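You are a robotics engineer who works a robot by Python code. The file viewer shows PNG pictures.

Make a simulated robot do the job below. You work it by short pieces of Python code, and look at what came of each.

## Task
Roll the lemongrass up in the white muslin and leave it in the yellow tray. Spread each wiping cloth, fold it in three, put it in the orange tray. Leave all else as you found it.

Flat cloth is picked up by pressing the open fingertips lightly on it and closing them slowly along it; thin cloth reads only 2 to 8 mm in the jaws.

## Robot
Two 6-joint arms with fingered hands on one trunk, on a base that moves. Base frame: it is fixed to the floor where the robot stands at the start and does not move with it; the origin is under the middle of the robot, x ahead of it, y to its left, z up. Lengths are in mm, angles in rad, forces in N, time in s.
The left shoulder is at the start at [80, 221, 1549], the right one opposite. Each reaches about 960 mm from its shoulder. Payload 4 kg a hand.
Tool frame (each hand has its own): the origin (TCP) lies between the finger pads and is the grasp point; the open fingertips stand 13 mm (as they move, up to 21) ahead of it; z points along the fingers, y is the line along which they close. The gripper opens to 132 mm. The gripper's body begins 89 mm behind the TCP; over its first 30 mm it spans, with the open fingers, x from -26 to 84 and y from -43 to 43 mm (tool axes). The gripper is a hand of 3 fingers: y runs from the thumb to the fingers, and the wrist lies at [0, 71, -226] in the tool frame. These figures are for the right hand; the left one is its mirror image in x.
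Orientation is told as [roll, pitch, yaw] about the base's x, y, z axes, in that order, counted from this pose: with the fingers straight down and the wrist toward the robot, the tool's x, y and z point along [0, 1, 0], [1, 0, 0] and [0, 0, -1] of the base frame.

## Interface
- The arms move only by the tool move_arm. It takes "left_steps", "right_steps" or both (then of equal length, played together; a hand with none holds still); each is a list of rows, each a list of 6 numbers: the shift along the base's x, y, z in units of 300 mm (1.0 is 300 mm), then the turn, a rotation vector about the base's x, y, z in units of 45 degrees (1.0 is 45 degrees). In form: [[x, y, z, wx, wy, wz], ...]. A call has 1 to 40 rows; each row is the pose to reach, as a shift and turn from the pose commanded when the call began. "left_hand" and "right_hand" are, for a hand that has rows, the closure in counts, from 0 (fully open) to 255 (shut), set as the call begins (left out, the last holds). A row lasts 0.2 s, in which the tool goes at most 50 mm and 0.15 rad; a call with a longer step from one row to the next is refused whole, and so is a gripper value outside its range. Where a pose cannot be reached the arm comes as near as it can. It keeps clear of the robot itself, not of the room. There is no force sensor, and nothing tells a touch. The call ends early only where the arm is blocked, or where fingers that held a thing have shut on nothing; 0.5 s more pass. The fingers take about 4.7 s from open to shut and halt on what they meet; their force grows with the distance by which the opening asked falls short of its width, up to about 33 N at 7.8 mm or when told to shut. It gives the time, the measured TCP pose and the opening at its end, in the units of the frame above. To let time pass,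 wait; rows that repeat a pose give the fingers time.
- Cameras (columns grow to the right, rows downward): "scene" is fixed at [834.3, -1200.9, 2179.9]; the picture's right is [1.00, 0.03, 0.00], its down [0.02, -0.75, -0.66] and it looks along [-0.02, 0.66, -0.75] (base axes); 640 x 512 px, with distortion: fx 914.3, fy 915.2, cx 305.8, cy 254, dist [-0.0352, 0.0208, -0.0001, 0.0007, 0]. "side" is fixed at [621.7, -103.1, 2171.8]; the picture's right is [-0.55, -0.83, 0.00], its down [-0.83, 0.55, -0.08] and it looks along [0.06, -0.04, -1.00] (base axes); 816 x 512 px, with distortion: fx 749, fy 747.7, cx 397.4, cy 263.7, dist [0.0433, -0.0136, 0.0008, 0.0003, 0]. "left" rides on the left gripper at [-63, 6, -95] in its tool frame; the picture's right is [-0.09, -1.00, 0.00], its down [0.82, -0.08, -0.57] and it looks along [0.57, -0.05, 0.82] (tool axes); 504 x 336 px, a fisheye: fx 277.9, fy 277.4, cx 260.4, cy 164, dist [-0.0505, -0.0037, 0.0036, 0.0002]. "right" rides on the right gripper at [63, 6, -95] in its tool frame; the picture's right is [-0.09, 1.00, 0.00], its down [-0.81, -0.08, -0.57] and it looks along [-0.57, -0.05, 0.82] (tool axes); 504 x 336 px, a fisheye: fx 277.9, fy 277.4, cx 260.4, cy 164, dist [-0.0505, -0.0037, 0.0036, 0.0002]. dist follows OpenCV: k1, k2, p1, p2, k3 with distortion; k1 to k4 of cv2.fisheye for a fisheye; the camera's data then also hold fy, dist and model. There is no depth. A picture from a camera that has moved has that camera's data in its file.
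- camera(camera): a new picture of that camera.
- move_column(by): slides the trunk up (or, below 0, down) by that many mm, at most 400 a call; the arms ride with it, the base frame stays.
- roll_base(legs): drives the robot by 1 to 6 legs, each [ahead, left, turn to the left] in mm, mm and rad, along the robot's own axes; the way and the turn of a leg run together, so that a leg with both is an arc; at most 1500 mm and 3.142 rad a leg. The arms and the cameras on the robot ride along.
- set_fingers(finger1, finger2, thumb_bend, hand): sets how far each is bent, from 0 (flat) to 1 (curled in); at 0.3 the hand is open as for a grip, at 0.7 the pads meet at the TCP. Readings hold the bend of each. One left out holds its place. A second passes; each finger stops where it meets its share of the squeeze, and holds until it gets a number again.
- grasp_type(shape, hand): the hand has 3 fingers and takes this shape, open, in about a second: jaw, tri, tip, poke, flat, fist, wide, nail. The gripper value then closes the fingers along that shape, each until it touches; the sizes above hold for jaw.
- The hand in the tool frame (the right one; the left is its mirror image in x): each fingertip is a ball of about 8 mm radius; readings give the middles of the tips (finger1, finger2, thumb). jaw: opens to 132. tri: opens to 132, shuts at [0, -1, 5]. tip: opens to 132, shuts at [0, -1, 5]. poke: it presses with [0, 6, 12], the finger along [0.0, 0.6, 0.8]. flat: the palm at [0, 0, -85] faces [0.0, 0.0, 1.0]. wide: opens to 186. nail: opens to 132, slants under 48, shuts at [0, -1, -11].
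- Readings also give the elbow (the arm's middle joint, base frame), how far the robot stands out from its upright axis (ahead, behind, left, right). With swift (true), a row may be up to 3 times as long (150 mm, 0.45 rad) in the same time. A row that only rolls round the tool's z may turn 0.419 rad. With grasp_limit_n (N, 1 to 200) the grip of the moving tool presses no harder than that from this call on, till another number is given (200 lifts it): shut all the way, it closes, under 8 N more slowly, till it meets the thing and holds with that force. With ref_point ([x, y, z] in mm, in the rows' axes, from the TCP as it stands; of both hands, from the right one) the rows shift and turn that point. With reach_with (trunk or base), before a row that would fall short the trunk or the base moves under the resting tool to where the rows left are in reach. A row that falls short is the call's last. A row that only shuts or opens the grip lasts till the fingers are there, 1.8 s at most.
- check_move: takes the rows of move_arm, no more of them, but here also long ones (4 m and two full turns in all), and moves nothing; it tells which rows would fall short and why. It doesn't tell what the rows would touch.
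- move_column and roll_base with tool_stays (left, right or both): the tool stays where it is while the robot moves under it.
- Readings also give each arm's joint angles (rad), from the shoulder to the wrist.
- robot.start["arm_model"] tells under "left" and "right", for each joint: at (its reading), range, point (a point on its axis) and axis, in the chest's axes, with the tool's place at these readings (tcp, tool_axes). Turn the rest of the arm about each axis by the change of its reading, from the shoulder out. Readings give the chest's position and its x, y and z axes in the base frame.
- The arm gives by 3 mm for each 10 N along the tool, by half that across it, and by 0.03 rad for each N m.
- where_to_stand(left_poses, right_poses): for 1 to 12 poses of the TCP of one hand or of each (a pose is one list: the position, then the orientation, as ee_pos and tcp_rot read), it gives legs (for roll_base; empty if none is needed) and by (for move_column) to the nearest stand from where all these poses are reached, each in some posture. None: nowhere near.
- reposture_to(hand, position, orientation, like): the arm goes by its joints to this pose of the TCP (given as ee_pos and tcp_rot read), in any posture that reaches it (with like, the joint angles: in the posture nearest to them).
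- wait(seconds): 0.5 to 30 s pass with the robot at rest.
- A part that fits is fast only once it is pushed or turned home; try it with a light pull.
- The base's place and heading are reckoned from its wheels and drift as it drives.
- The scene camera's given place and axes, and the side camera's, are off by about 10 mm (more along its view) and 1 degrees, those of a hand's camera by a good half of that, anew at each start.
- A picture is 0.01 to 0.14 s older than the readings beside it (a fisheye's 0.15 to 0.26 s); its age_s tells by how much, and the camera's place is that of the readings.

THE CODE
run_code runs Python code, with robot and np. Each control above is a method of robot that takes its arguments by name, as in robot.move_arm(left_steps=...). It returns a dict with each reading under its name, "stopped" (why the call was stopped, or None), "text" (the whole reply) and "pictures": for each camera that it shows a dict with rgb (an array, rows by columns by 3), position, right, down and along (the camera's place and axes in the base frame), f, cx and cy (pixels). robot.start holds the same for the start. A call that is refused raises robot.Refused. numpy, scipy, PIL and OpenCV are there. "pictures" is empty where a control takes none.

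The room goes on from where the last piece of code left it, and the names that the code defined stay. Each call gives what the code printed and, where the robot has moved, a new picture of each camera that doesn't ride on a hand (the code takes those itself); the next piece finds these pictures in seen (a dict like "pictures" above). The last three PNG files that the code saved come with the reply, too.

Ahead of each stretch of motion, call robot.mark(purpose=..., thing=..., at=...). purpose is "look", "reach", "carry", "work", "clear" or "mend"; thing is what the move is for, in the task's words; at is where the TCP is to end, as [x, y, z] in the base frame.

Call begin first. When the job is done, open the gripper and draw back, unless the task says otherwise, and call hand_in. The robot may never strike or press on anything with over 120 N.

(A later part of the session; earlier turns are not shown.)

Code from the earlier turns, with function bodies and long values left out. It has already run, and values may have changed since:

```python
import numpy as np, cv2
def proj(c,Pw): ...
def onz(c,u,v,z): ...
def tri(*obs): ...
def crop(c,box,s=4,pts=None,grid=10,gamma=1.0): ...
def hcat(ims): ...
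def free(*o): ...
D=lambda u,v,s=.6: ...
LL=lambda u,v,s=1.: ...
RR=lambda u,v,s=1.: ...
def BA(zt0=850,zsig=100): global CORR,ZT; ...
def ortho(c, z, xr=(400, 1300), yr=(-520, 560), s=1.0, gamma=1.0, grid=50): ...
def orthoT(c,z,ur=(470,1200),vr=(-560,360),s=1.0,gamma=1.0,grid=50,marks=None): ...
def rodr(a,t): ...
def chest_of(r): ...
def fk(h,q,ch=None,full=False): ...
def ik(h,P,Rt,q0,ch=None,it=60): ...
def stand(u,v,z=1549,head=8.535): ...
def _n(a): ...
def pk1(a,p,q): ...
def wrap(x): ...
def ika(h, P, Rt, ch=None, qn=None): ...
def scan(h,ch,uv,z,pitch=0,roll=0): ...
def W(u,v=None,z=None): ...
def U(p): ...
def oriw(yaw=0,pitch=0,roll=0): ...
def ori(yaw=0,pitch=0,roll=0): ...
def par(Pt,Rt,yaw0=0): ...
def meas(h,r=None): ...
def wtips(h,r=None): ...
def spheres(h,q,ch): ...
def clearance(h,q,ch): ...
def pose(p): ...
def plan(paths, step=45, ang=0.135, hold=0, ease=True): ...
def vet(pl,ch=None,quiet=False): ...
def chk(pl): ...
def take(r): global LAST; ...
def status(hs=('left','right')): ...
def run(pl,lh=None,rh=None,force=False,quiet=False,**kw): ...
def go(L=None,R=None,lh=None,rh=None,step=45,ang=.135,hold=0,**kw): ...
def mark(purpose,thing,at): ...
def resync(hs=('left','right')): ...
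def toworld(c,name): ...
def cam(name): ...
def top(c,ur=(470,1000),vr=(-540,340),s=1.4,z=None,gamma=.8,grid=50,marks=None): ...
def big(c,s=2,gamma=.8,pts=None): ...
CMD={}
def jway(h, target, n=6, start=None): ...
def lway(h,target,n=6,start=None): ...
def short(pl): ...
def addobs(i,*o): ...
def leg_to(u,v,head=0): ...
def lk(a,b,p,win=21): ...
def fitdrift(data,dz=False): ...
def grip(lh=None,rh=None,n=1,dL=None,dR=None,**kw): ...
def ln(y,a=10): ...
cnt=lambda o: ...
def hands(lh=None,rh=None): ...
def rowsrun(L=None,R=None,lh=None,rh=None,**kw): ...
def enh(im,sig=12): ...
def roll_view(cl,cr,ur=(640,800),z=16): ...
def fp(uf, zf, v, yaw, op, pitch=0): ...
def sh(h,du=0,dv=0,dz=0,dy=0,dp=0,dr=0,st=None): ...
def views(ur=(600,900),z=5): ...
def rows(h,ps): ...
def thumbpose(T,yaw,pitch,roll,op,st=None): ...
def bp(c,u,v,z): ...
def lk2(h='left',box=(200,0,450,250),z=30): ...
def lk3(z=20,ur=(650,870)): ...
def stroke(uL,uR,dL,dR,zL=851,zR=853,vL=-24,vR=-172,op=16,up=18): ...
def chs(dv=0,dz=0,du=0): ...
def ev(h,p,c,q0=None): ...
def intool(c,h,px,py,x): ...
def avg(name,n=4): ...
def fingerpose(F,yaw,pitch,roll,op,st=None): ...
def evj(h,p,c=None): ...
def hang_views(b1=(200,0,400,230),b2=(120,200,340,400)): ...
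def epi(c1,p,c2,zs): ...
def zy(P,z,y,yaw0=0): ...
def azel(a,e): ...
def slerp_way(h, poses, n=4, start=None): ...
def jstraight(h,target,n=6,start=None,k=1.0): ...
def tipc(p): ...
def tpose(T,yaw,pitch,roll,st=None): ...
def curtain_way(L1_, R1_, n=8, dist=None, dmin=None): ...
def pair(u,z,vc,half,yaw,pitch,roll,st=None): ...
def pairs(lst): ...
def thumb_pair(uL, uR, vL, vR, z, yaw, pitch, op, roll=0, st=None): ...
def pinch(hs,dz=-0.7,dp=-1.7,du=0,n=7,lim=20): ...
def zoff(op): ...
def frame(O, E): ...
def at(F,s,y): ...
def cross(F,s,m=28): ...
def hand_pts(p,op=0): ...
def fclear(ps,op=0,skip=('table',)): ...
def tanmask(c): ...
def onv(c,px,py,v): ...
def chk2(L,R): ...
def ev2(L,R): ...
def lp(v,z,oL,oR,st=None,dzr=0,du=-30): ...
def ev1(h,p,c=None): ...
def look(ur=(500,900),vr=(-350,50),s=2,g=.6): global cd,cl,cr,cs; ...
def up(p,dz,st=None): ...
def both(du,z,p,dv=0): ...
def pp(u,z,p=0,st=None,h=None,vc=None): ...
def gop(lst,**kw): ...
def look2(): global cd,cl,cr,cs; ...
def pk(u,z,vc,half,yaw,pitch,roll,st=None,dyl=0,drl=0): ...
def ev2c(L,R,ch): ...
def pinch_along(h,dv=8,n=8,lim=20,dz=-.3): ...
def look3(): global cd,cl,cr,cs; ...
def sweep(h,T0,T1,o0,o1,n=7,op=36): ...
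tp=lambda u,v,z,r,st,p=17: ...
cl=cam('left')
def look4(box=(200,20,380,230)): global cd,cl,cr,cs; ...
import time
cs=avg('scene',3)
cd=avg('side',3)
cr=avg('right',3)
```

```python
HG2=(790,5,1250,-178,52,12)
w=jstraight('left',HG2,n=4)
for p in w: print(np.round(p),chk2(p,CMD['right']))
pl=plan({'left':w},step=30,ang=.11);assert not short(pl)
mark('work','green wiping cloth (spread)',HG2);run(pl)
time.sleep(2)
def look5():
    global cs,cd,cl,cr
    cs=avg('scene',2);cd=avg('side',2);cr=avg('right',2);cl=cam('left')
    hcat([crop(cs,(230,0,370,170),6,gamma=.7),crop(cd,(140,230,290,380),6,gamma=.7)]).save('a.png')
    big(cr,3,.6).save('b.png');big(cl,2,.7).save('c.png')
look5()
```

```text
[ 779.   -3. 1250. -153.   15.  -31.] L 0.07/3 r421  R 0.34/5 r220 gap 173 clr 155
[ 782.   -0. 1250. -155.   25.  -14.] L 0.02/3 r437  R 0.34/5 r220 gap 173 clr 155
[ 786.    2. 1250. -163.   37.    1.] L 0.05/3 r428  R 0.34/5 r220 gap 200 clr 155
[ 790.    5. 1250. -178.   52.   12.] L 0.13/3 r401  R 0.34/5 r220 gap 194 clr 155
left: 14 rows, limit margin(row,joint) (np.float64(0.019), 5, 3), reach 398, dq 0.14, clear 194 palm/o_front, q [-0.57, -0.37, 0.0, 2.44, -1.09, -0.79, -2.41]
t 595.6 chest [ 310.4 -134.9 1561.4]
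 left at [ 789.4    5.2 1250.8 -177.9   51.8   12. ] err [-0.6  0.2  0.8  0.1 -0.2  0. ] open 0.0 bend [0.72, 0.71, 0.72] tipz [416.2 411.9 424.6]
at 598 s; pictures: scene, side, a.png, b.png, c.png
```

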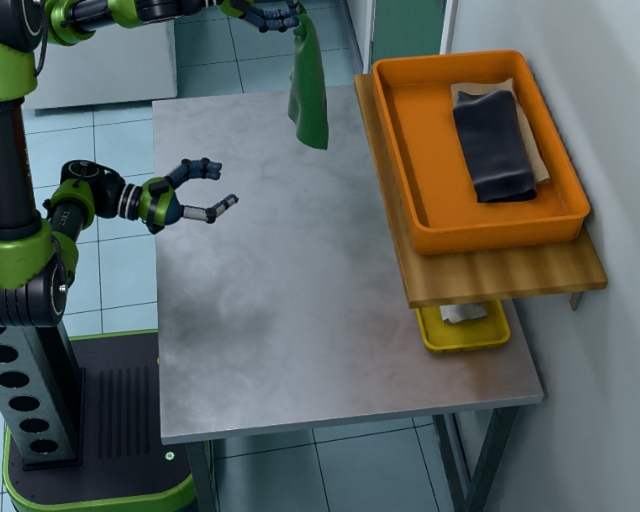

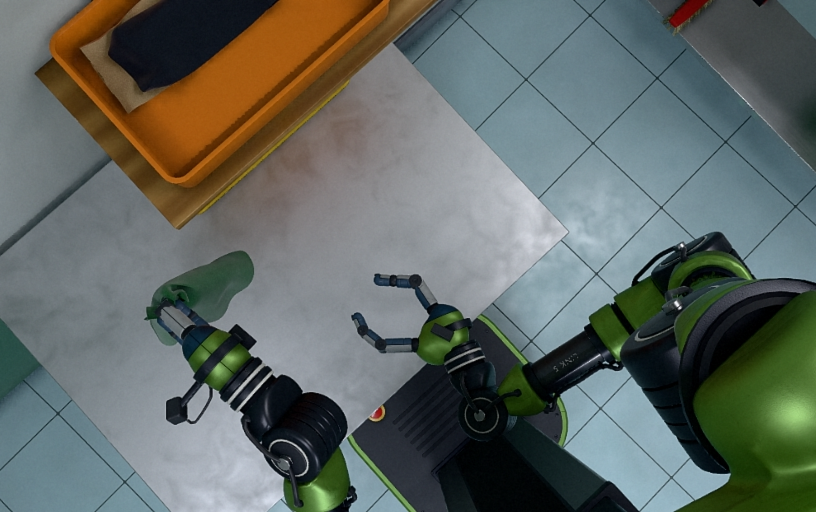

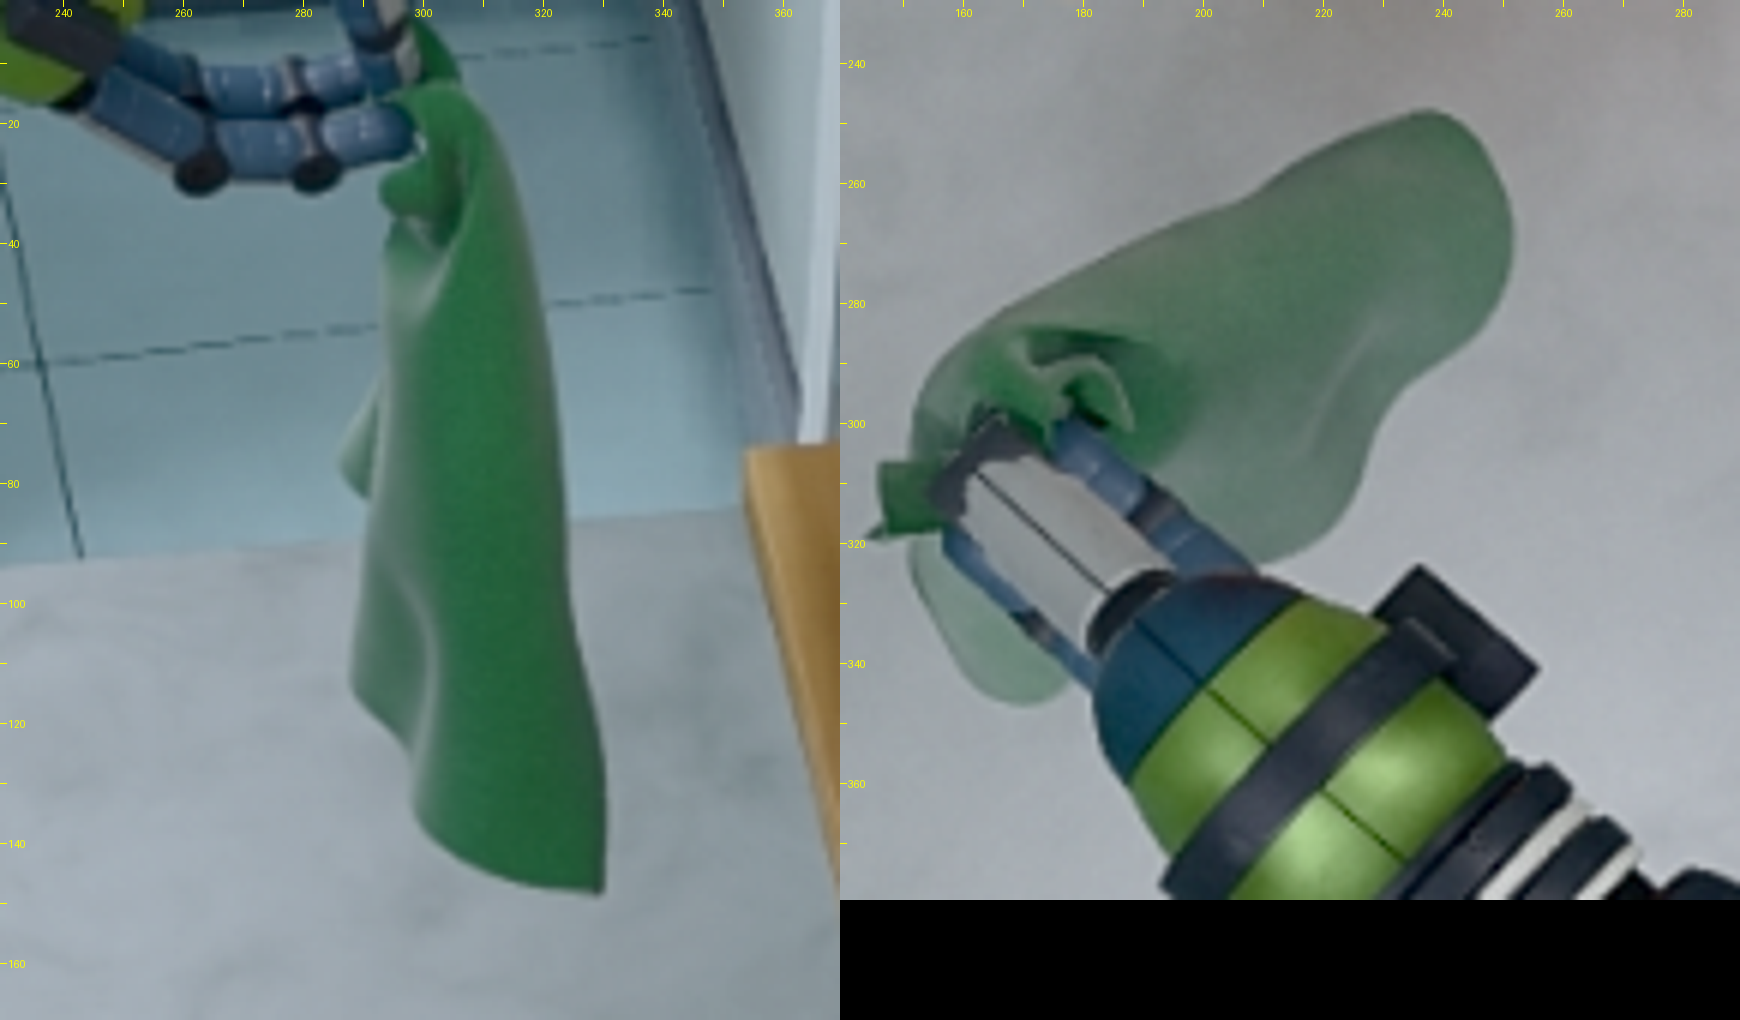

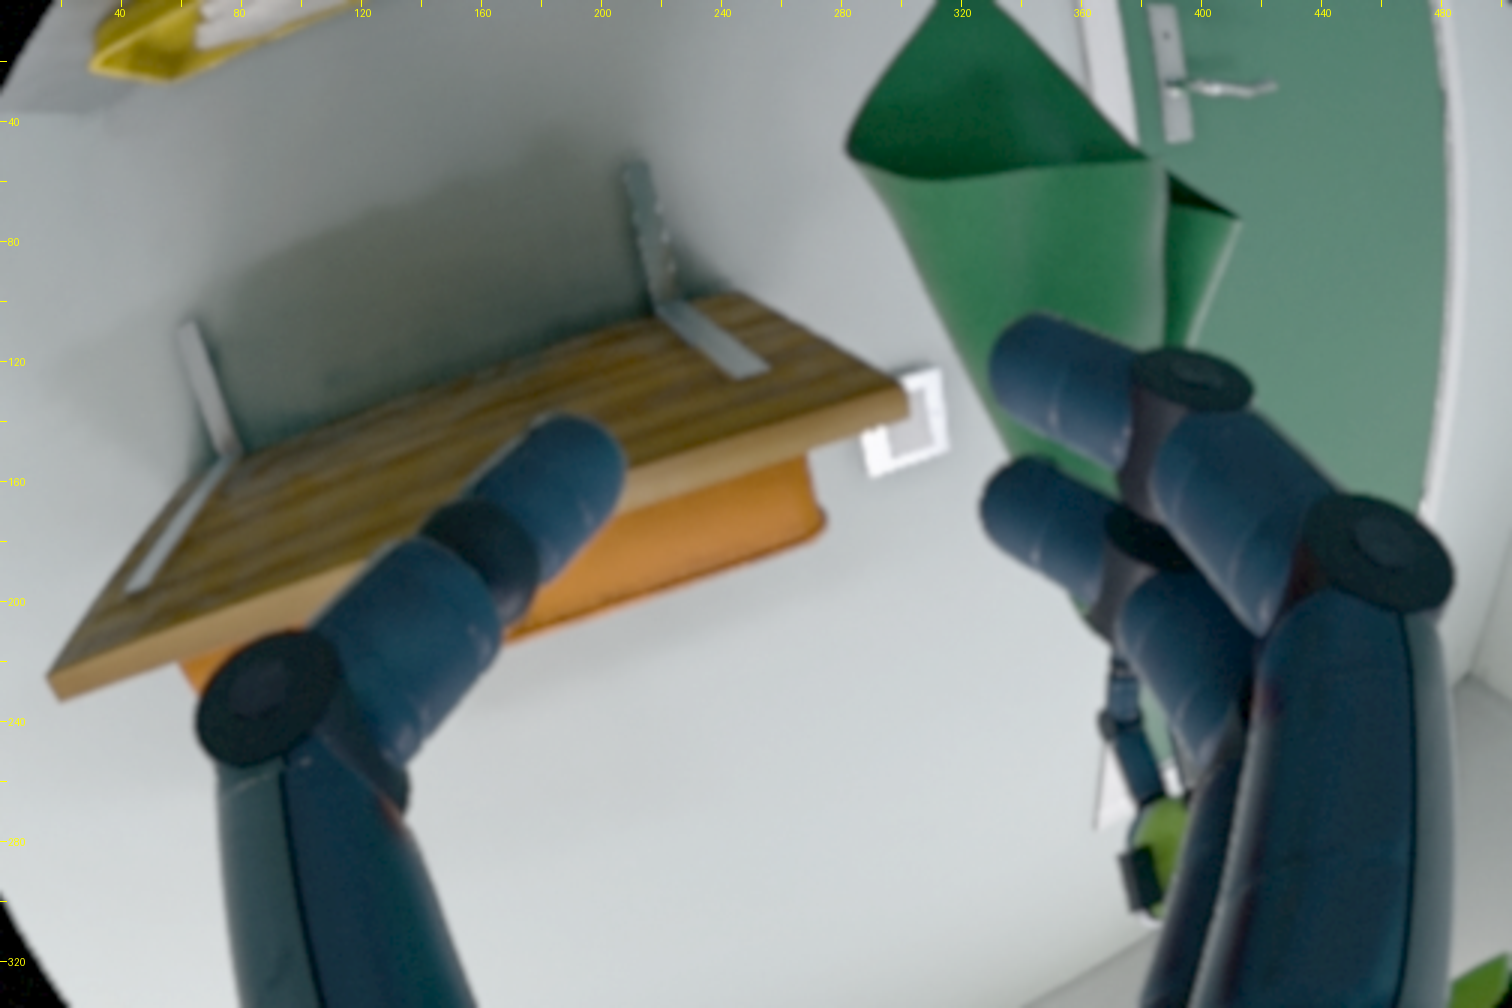

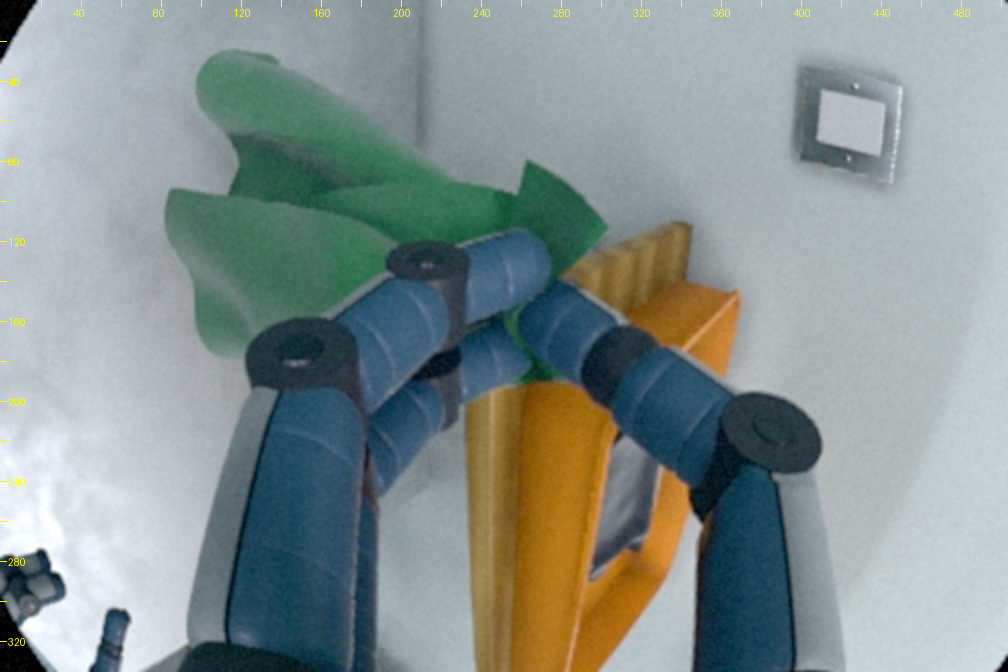

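```python
cl=avg('left',4);cr=avg('right',3)
crop(cl,(60,10,320,200),6,gamma=.7).save('a.png');crop(cr,(270,0,430,120),9,gamma=.55).save('b.png')
print(tri((cl,85,93),(cr,385,52)),tri((cl,85,93),(cs,288,114)),tri((cl,100,40),(cr,412,72)),tri((cs,330,148),(cr,282,50)))
```

```text
(array([ 783.7,   16.1, 1032.7]), [0.5, 0.5]) (array([ 784.6,   14.5, 1019.6]), [2.6, 2.6]) (array([ 790.8,   68.5, 1064.3]), [1.4, 1.4]) (array([ 847.6,  -86.9, 1018.6]), [1.1, 1.1])
at 599 s; pictures: a.png, b.png
```

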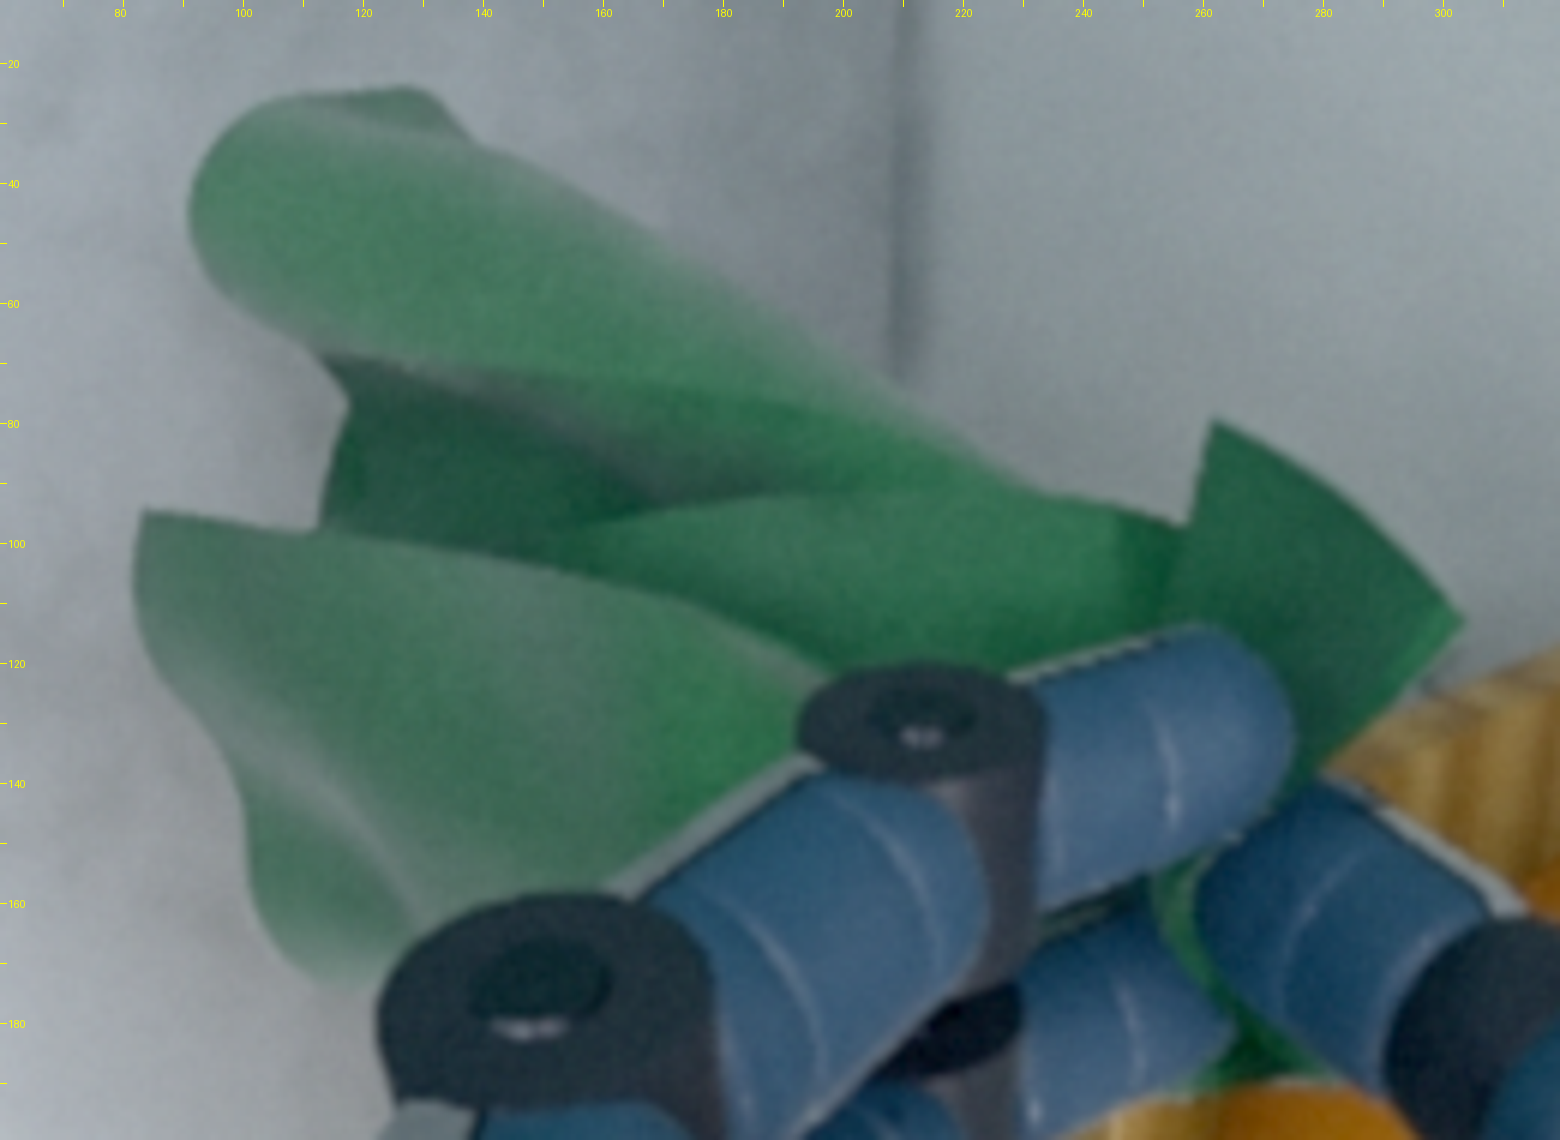

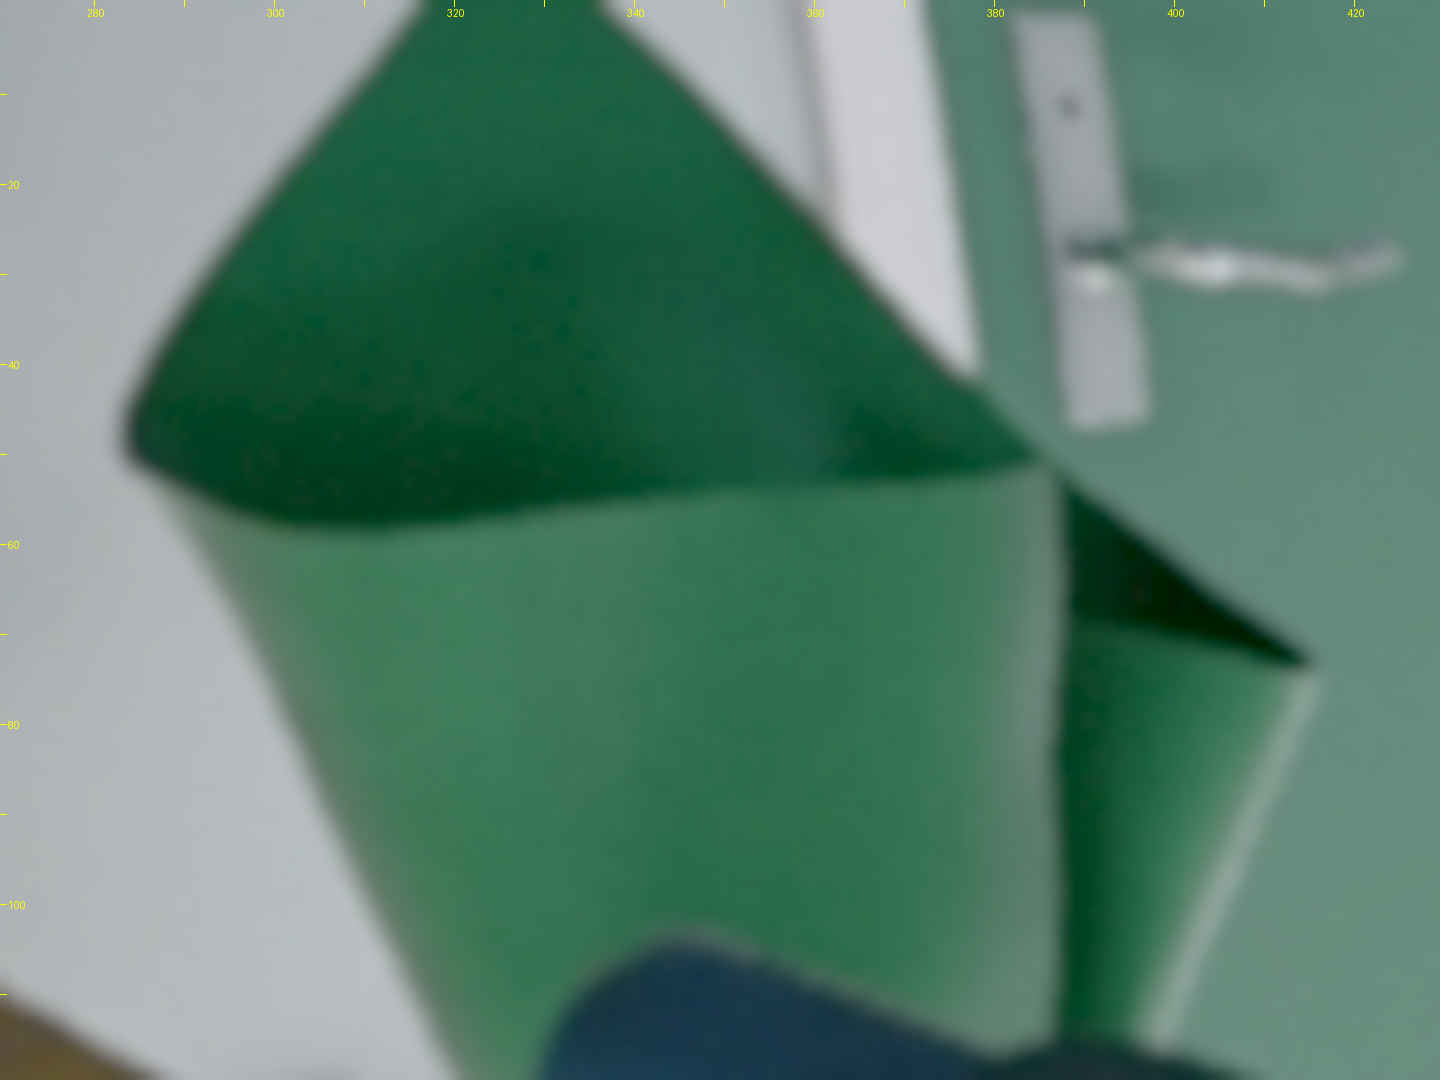

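```python
def dens(P,n=12):
    P=np.array(P,float);return np.concatenate([P[i]+(P[i+1]-P[i])*np.linspace(0,1,n,endpoint=False)[:,None] for i in range(len(P)-1)]+[P[-1:]])
def match(c1,A,c2,B):
    B=dens(B,6)
    for a in A:
        rs=[tri((c1,*a),(c2,*b)) for b in B];i=int(np.argmin([r[1][0] for r in rs]));print(a,np.round(B[i]),np.round(rs[i][0]),rs[i][1][0])
match(cl,[(83.5,94.5),(81.5,106),(84,118),(93,130),(99,140),(101,155),(106,168),(116,174)],cr,[(388,51),(370,52),(350,54),(330,56),(310,58.5),(298,57),(284,50)])
print('e2 edge');match(cl,[(110,98),(140,102),(175,110)],cr,[(388,51),(388,80),(387,115),(386,160)])
print('e1');match(cl,[(105,26),(92,40),(97,58),(112,68),(117,77),(113,95)],cr,[(416,73),(400,70),(388,68),(360,66),(340,64)])
```

```text
(83.5, 94.5) [385.  51.] [ 782.   15. 1031.] 0.5
(81.5, 106) [382.  51.] [ 778.    4. 1031.] 0.6
(84, 118) [373.  52.] [ 779.   -9. 1030.] 0.8
(93, 130) [357.  53.] [ 788.  -25. 1031.] 0.3
(99, 140) [343.  55.] [ 794.  -38. 1031.] 0.2
(101, 155) [330.  56.] [ 793.  -56. 1030.] 0.2
(106, 168) [313.  58.] [ 797.  -74. 1029.] 0.6
(116, 174) [298.  57.] [ 809.  -86. 1027.] 0.2
e2 edge
(110, 98) [387. 103.] [ 787.   16. 1096.] 0.1
(140, 102) [386. 138.] [ 791.   16. 1143.] 0.0
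(175, 110) [386. 160.] [ 795.   16. 1179.] 2.2
e1
(105, 26) [413.  72.] [ 796.   80. 1067.] 0.3
(92, 40) [416.  73.] [ 783.   69. 1064.] 0.6
(97, 58) [403.  70.] [ 790.   51. 1060.] 0.0
(112, 68) [388.  68.] [ 807.   39. 1058.] 0.6
(117, 77) [379.  67.] [ 813.   28. 1056.] 0.1
(113, 95) [369.  67.] [ 809.   10. 1052.] 0.6
at 599 s; pictures: none, as the robot has not moved
```

```python
def hp(P,az,el,tw=0):
    a,e=np.radians([az,el]);z=np.array([np.cos(a)*np.cos(e),np.sin(a)*np.cos(e),np.sin(e)]);y=np.array([-np.sin(a),np.cos(a),0]);x=np.cross(y,z)
    y=y*np.cos(np.radians(tw))+x*np.sin(np.radians(tw))
    return zy(np.array(P,float)-5*z,z,y,120)
for az in (40,55,70,85):
    for el in (0,12,24):
        p=hp((780,-3,1045),az,el);print(az,el,np.round(p),ev1('right',p),chk2(CMD['left'],p).split('gap')[1])
```

```text
40 0 [ 776.   -6. 1045.  130.   69.   58.] (np.float64(0.88), 118, [-0.99, -0.11, 0.0, 1.37, -1.77, -1.01, 0.37])  149 clr 139
40 12 [ 776.   -6. 1044.  130.   78.   66.] (np.float64(0.85), 74, [-0.98, -0.03, 0.0, 1.13, -2.01, -1.15, 0.75])  191 clr 109
40 24 [ 777.   -6. 1043.  130.   87.   73.] (np.float64(0.64), 27, [-0.97, 0.13, 0.0, 0.76, -2.18, -1.37, 1.11])  178 clr 67
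55 0 [ 777.   -7. 1045.  145.   52.   74.] (np.float64(0.81), 129, [-0.79, -0.17, 0.0, 1.43, -2.06, -0.6, 0.57])  164 clr 139
55 12 [ 777.   -7. 1044.  145.   59.   84.] (np.float64(0.49), 84, [-0.79, -0.09, 0.0, 1.19, -2.37, -0.81, 1.03])  210 clr 114
55 24 [ 777.   -7. 1043.  145.   65.   93.] (np.float64(0.34), 37, [-0.8, 0.06, 0.0, 0.85, -2.52, -1.11, 1.35])  204 clr 72
70 0 [ 778.   -8. 1045.  160.   31.   85.] (np.float64(-0.13), 125, [-0.57, -0.15, 0.0, 1.41, -2.99, -0.31, 1.43])  198 clr 129
70 12 [ 778.   -8. 1044.  160.   35.   96.] (np.float64(-0.17), 81, [-0.58, -0.07, 0.0, 1.17, -3.03, -0.63, 1.61])  222 clr 119
70 24 [ 778.   -7. 1043.  160.   39.  107.] (np.float64(-0.13), 35, [-0.61, 0.07, 0.0, 0.84, -2.99, -0.98, 1.73])  206 clr 80
85 0 [ 780.   -8. 1045.  175.    8.   90.] (np.float64(1.09), 107, [-0.4, -0.06, 0.0, 1.32, -0.93, 0.49, -0.7])  208 clr 104
85 12 [ 780.   -8. 1044.  175.    9.  102.] (np.float64(1.03), 65, [-0.42, 0.02, 0.0, 1.07, -0.55, 0.73, -0.94])  221 clr 118
85 24 [ 780.   -8. 1043.  175.   10.  114.] (np.float64(0.67), 22, [-0.46, 0.17, 0.0, 0.7, -0.32, 1.05, -1.04])  183 clr 77
at 599 s; pictures: none, as the robot has not moved
```

```python
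AZ,EL=55,19
dirh=np.array([np.cos(np.radians(AZ)),np.sin(np.radians(AZ)),0])
P=np.array([782,-4,1045.])
pre=hp(P-55*dirh-[0,0,29],AZ,EL);print(np.round(pre),ev1('right',pre),ev1('right',hp(P-10*dirh-[0,0,27],AZ,EL)))
w=jstraight('right',tuple(pre),n=5,k=.8)
for p in w: print(np.round(p),chk2(CMD['left'],p))
pl=plan({'right':w},step=35);print(vet(pl),short(pl))
```

```text
[ 748.  -53. 1014.  145.   63.   89.] (np.float64(0.3), 52, [-0.75, -0.09, 0.0, 0.98, -2.56, -1.05, 1.33]) (np.float64(0.33), 36, [-0.78, 0.03, 0.0, 0.85, -2.53, -1.06, 1.31])
[ 667. -159. 1044.  108.   87.   39.] L 0.13/3 r401  R 0.44/5 r160 gap 217 clr 129
[ 687. -131. 1041.  116.   91.   53.] L 0.13/3 r401  R 0.55/5 r112 gap 237 clr 101
[ 707. -104. 1035.  128.   87.   69.] L 0.13/3 r401  R 0.67/5 r79 gap 248 clr 69
[ 727.  -78. 1026.  138.   76.   83.] L 0.13/3 r401  R 0.51/4 r59 gap 259 clr 59
[ 748.  -53. 1014.  145.   63.   89.] L 0.13/3 r401  R 0.30/4 r52 gap 250 clr 62
right: 7 rows, limit margin(row,joint) (np.float64(0.303), 6, 4), reach 52, dq 0.22, clear 59 wrist/table, q [-0.75, -0.09, 0.0, 0.98, -2.56, -1.05, 1.33]
True False
at 599 s; pictures: scene, side
```

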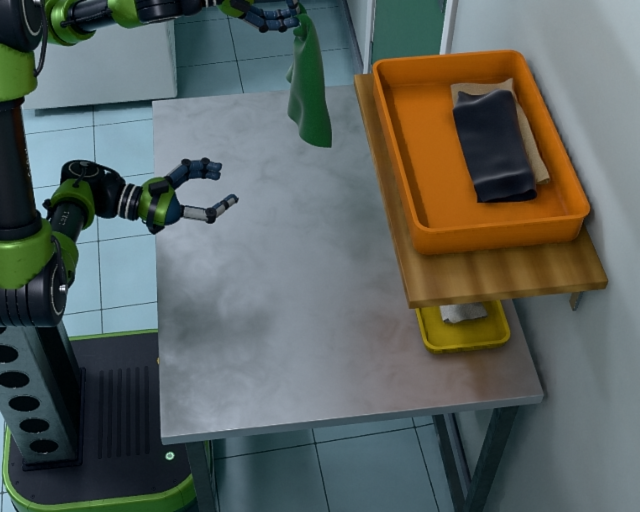

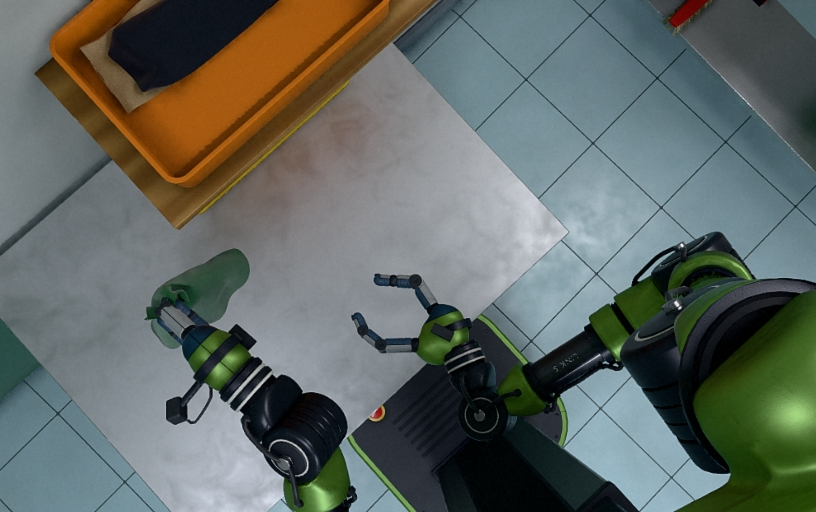

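```python
mark('reach','green wiping cloth (second corner)',P);run(pl,rh=cnt(44))
time.sleep(1.5);look5();crop(cl,(30,10,320,260),5,gamma=.7).save('c.png')
print(np.round(wtips('right')))
```

```text
right: 7 rows, limit margin(row,joint) (np.float64(0.303), 6, 4), reach 52, dq 0.22, clear 59 wrist/table, q [-0.75, -0.09, 0.0, 0.98, -2.56, -1.05, 1.33]
t 601.2 chest [ 310.7 -134.4 1561.4]
 right at [ 746.2  -52.2 1015.1  144.7   62.9   89.1] err [-1.6  0.7  0.7 -0.3  0.4 -0.2] open 43.9 bend [0.57, 0.57, 0.57] tipz [175.9 197.8 187.3]
[[ 727.  -29. 1006.]
 [ 721.  -33. 1028.]
 [ 774.  -66. 1017.]]
at 602 s; pictures: scene, side, a.png, b.png, c.png
```

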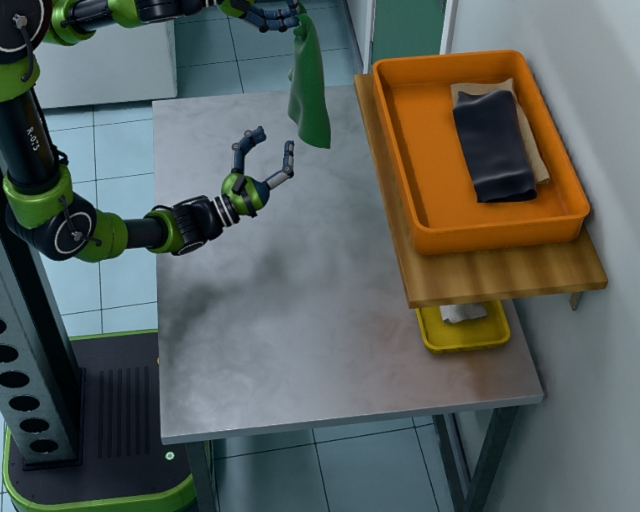

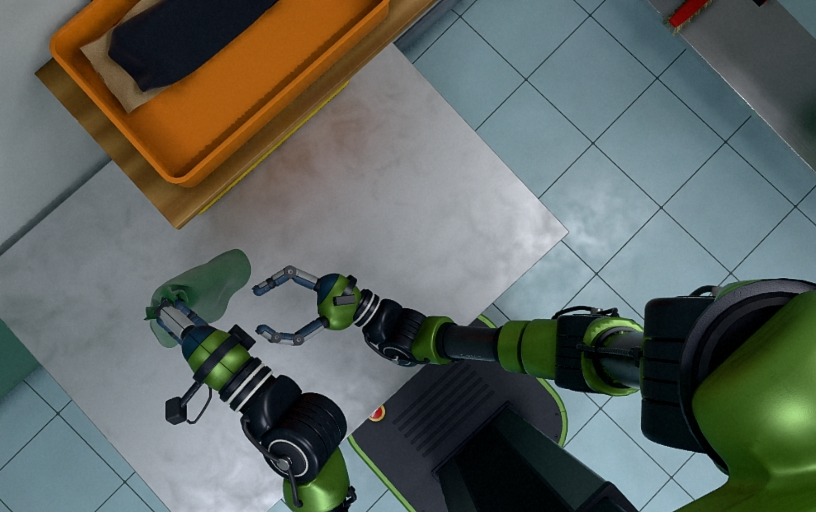

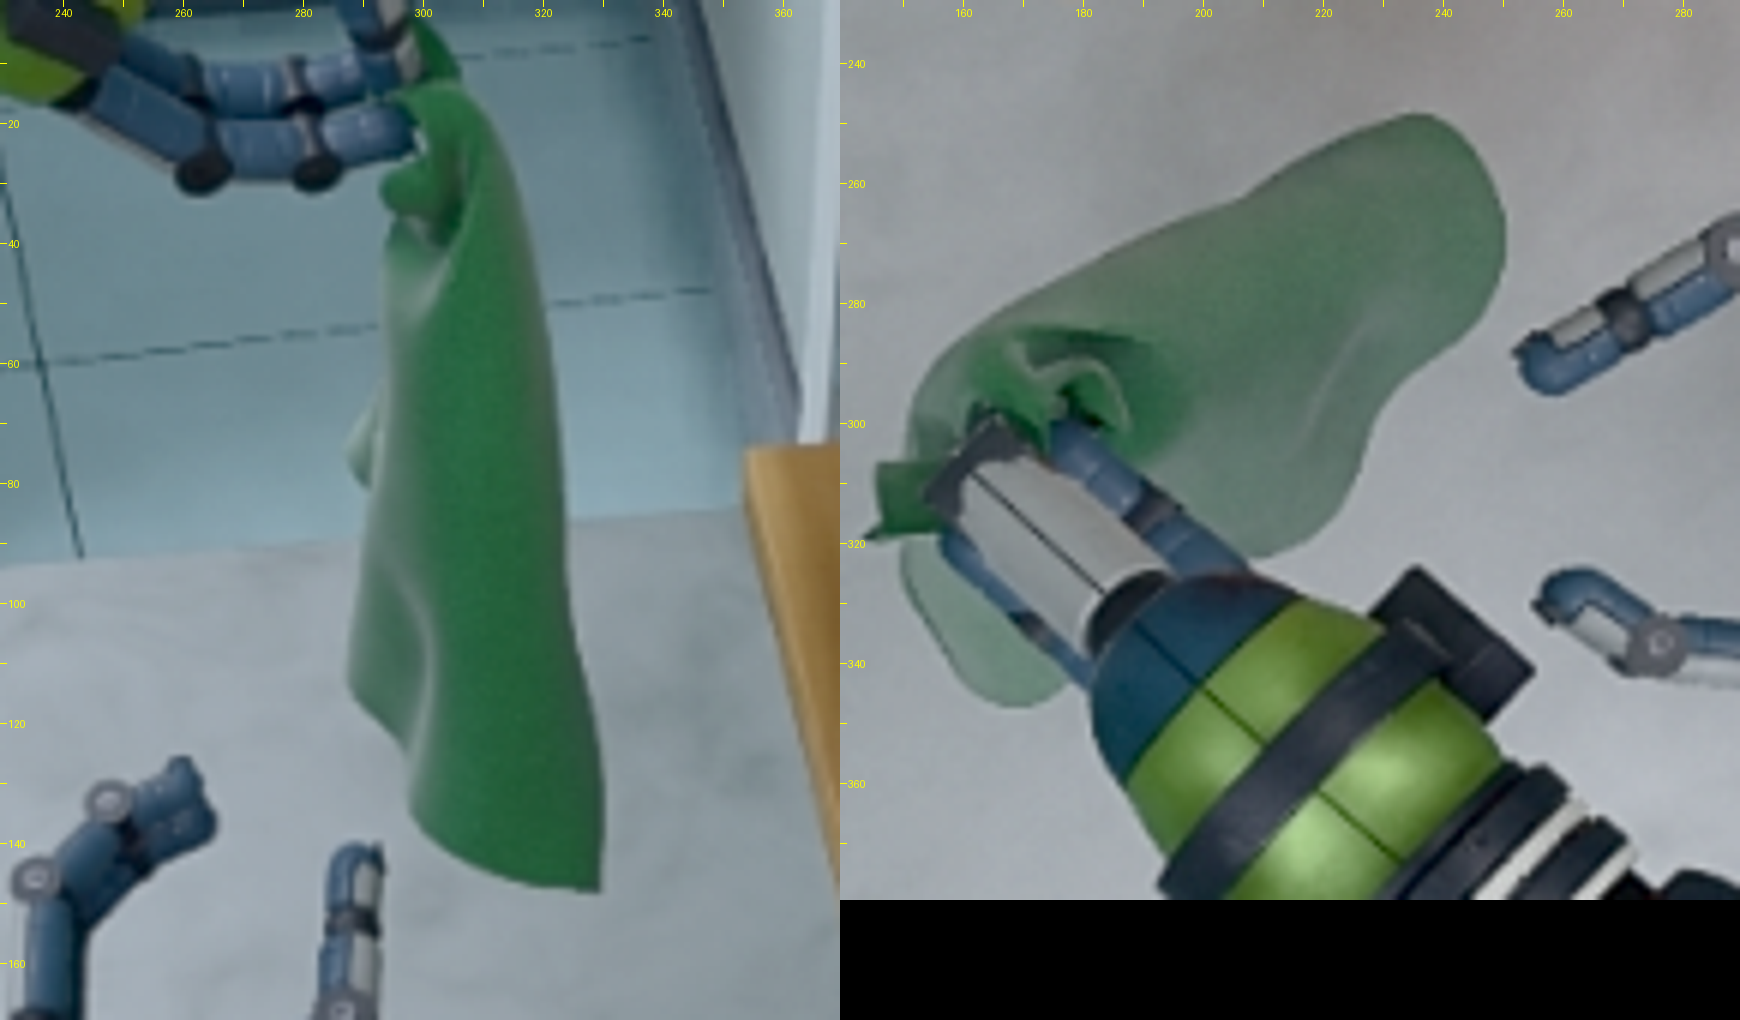

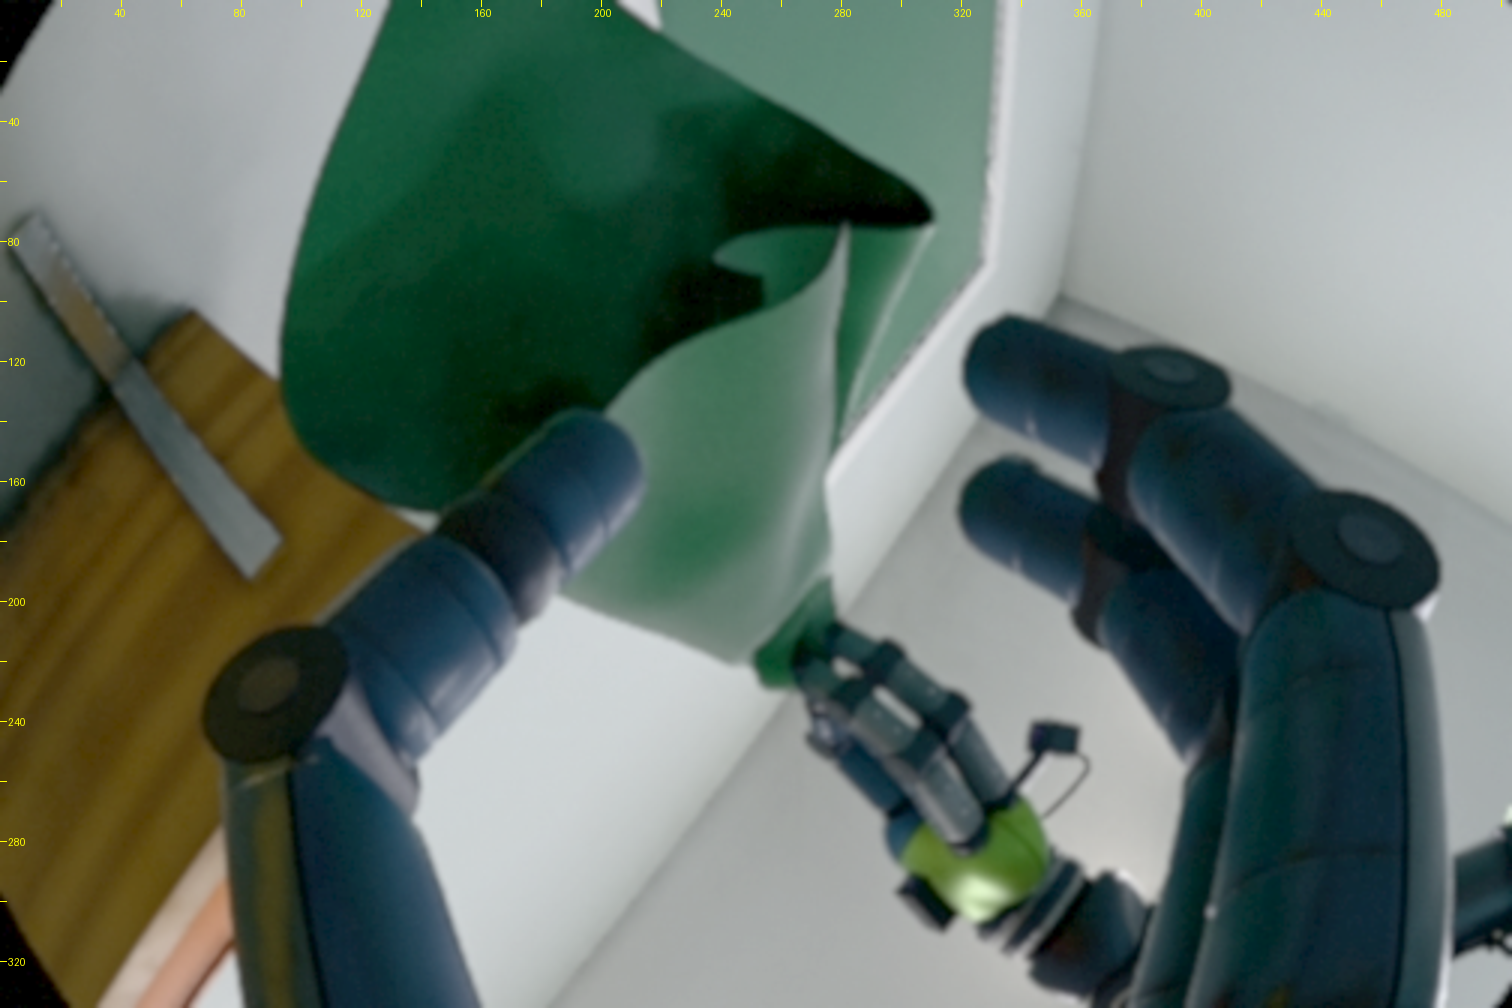

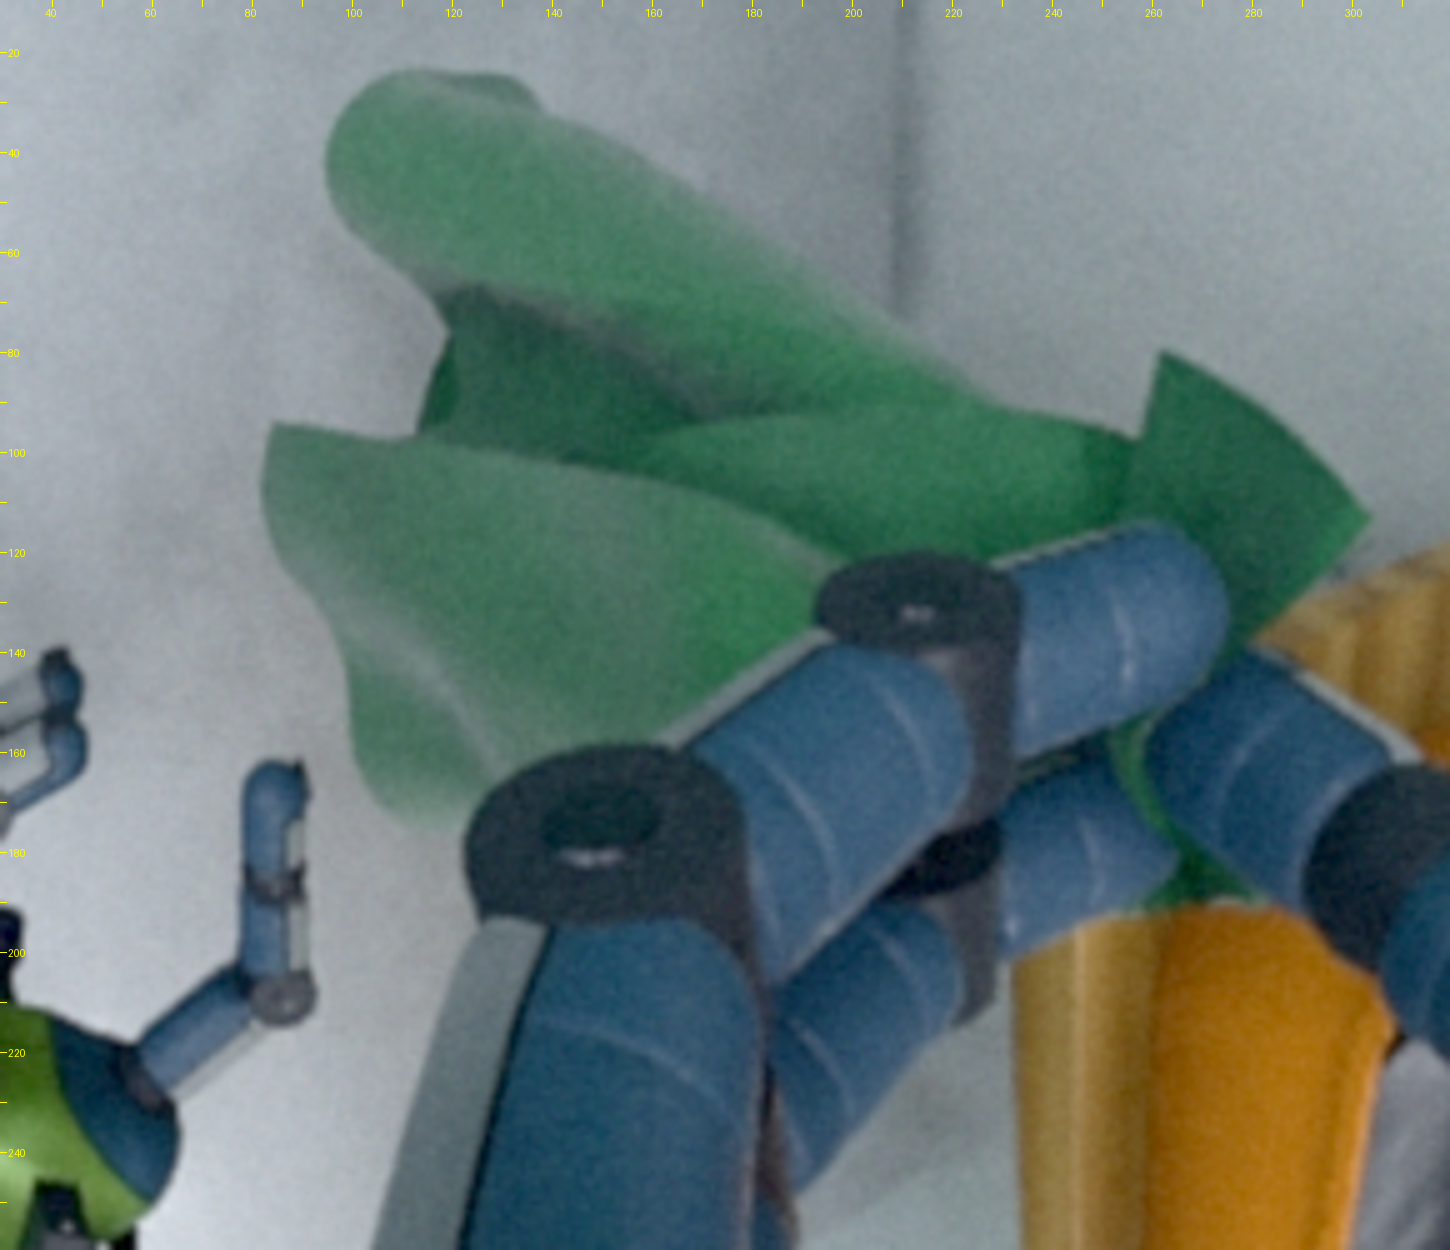

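```python
print('e2 corner',tri((cr,281.5,73.5),(cl,84.5,94.5)))
match(cl,[(82,106),(84,118),(93,130),(99,140),(101,155),(106,168)],cr,[(281,74),(277,88),(266,99),(245,107),(222,117),(203,137),(180,155),(147,171)])
print('e1');match(cl,[(96,45),(100,58),(114,68),(119,76),(113,95)],cr,[(311,73),(285,75),(262,76),(245,80),(237,86),(243,90),(254,92)])
for z in (1045,1050,1055): print(z,[np.round(onz(cr,*p,z)) for p in [(262,76),(245,80),(237,86),(243,90),(254,92)]])
crop(cr,(190,50,330,160),10,gamma=.5).save('a.png')
```

```text
e2 corner (array([ 782.7,   16. , 1030.7]), [0.7, 0.7])
(82, 106) [277.  88.] [ 778.    5. 1033.] 0.1
(84, 118) [266.  99.] [ 779.   -8. 1033.] 0.5
(93, 130) [237. 110.] [ 787.  -24. 1033.] 0.2
(99, 140) [216. 124.] [ 793.  -37. 1034.] 0.3
(101, 155) [195. 143.] [ 792.  -54. 1033.] 0.0
(106, 168) [169. 160.] [ 796.  -71. 1031.] 0.4
e1
(96, 45) [307.  73.] [ 788.   64. 1062.] 0.1
(100, 58) [294.  74.] [ 794.   51. 1057.] 0.4
(114, 68) [266.  76.] [ 810.   38. 1056.] 0.6
(119, 76) [254.  78.] [ 816.   29. 1054.] 0.3
(113, 95) [247.  91.] [ 809.   11. 1051.] 0.1
1045 [array([ 804.,   24., 1045.]), array([ 812.,   14., 1045.]), array([ 813.,    6., 1045.]), array([ 806.,    4., 1045.]), array([ 798.,    6., 1045.])]
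1050 [array([ 808.,   29., 1050.]), array([ 817.,   19., 1050.]), array([ 818.,   11., 1050.]), array([ 811.,    9., 1050.]), array([ 802.,   11., 1050.])]
1055 [array([ 813.,   35., 1055.]), array([ 821.,   24., 1055.]), array([ 822.,   15., 1055.]), array([ 815.,   14., 1055.]), array([ 806.,   15., 1055.])]
at 602 s; pictures: a.png
```

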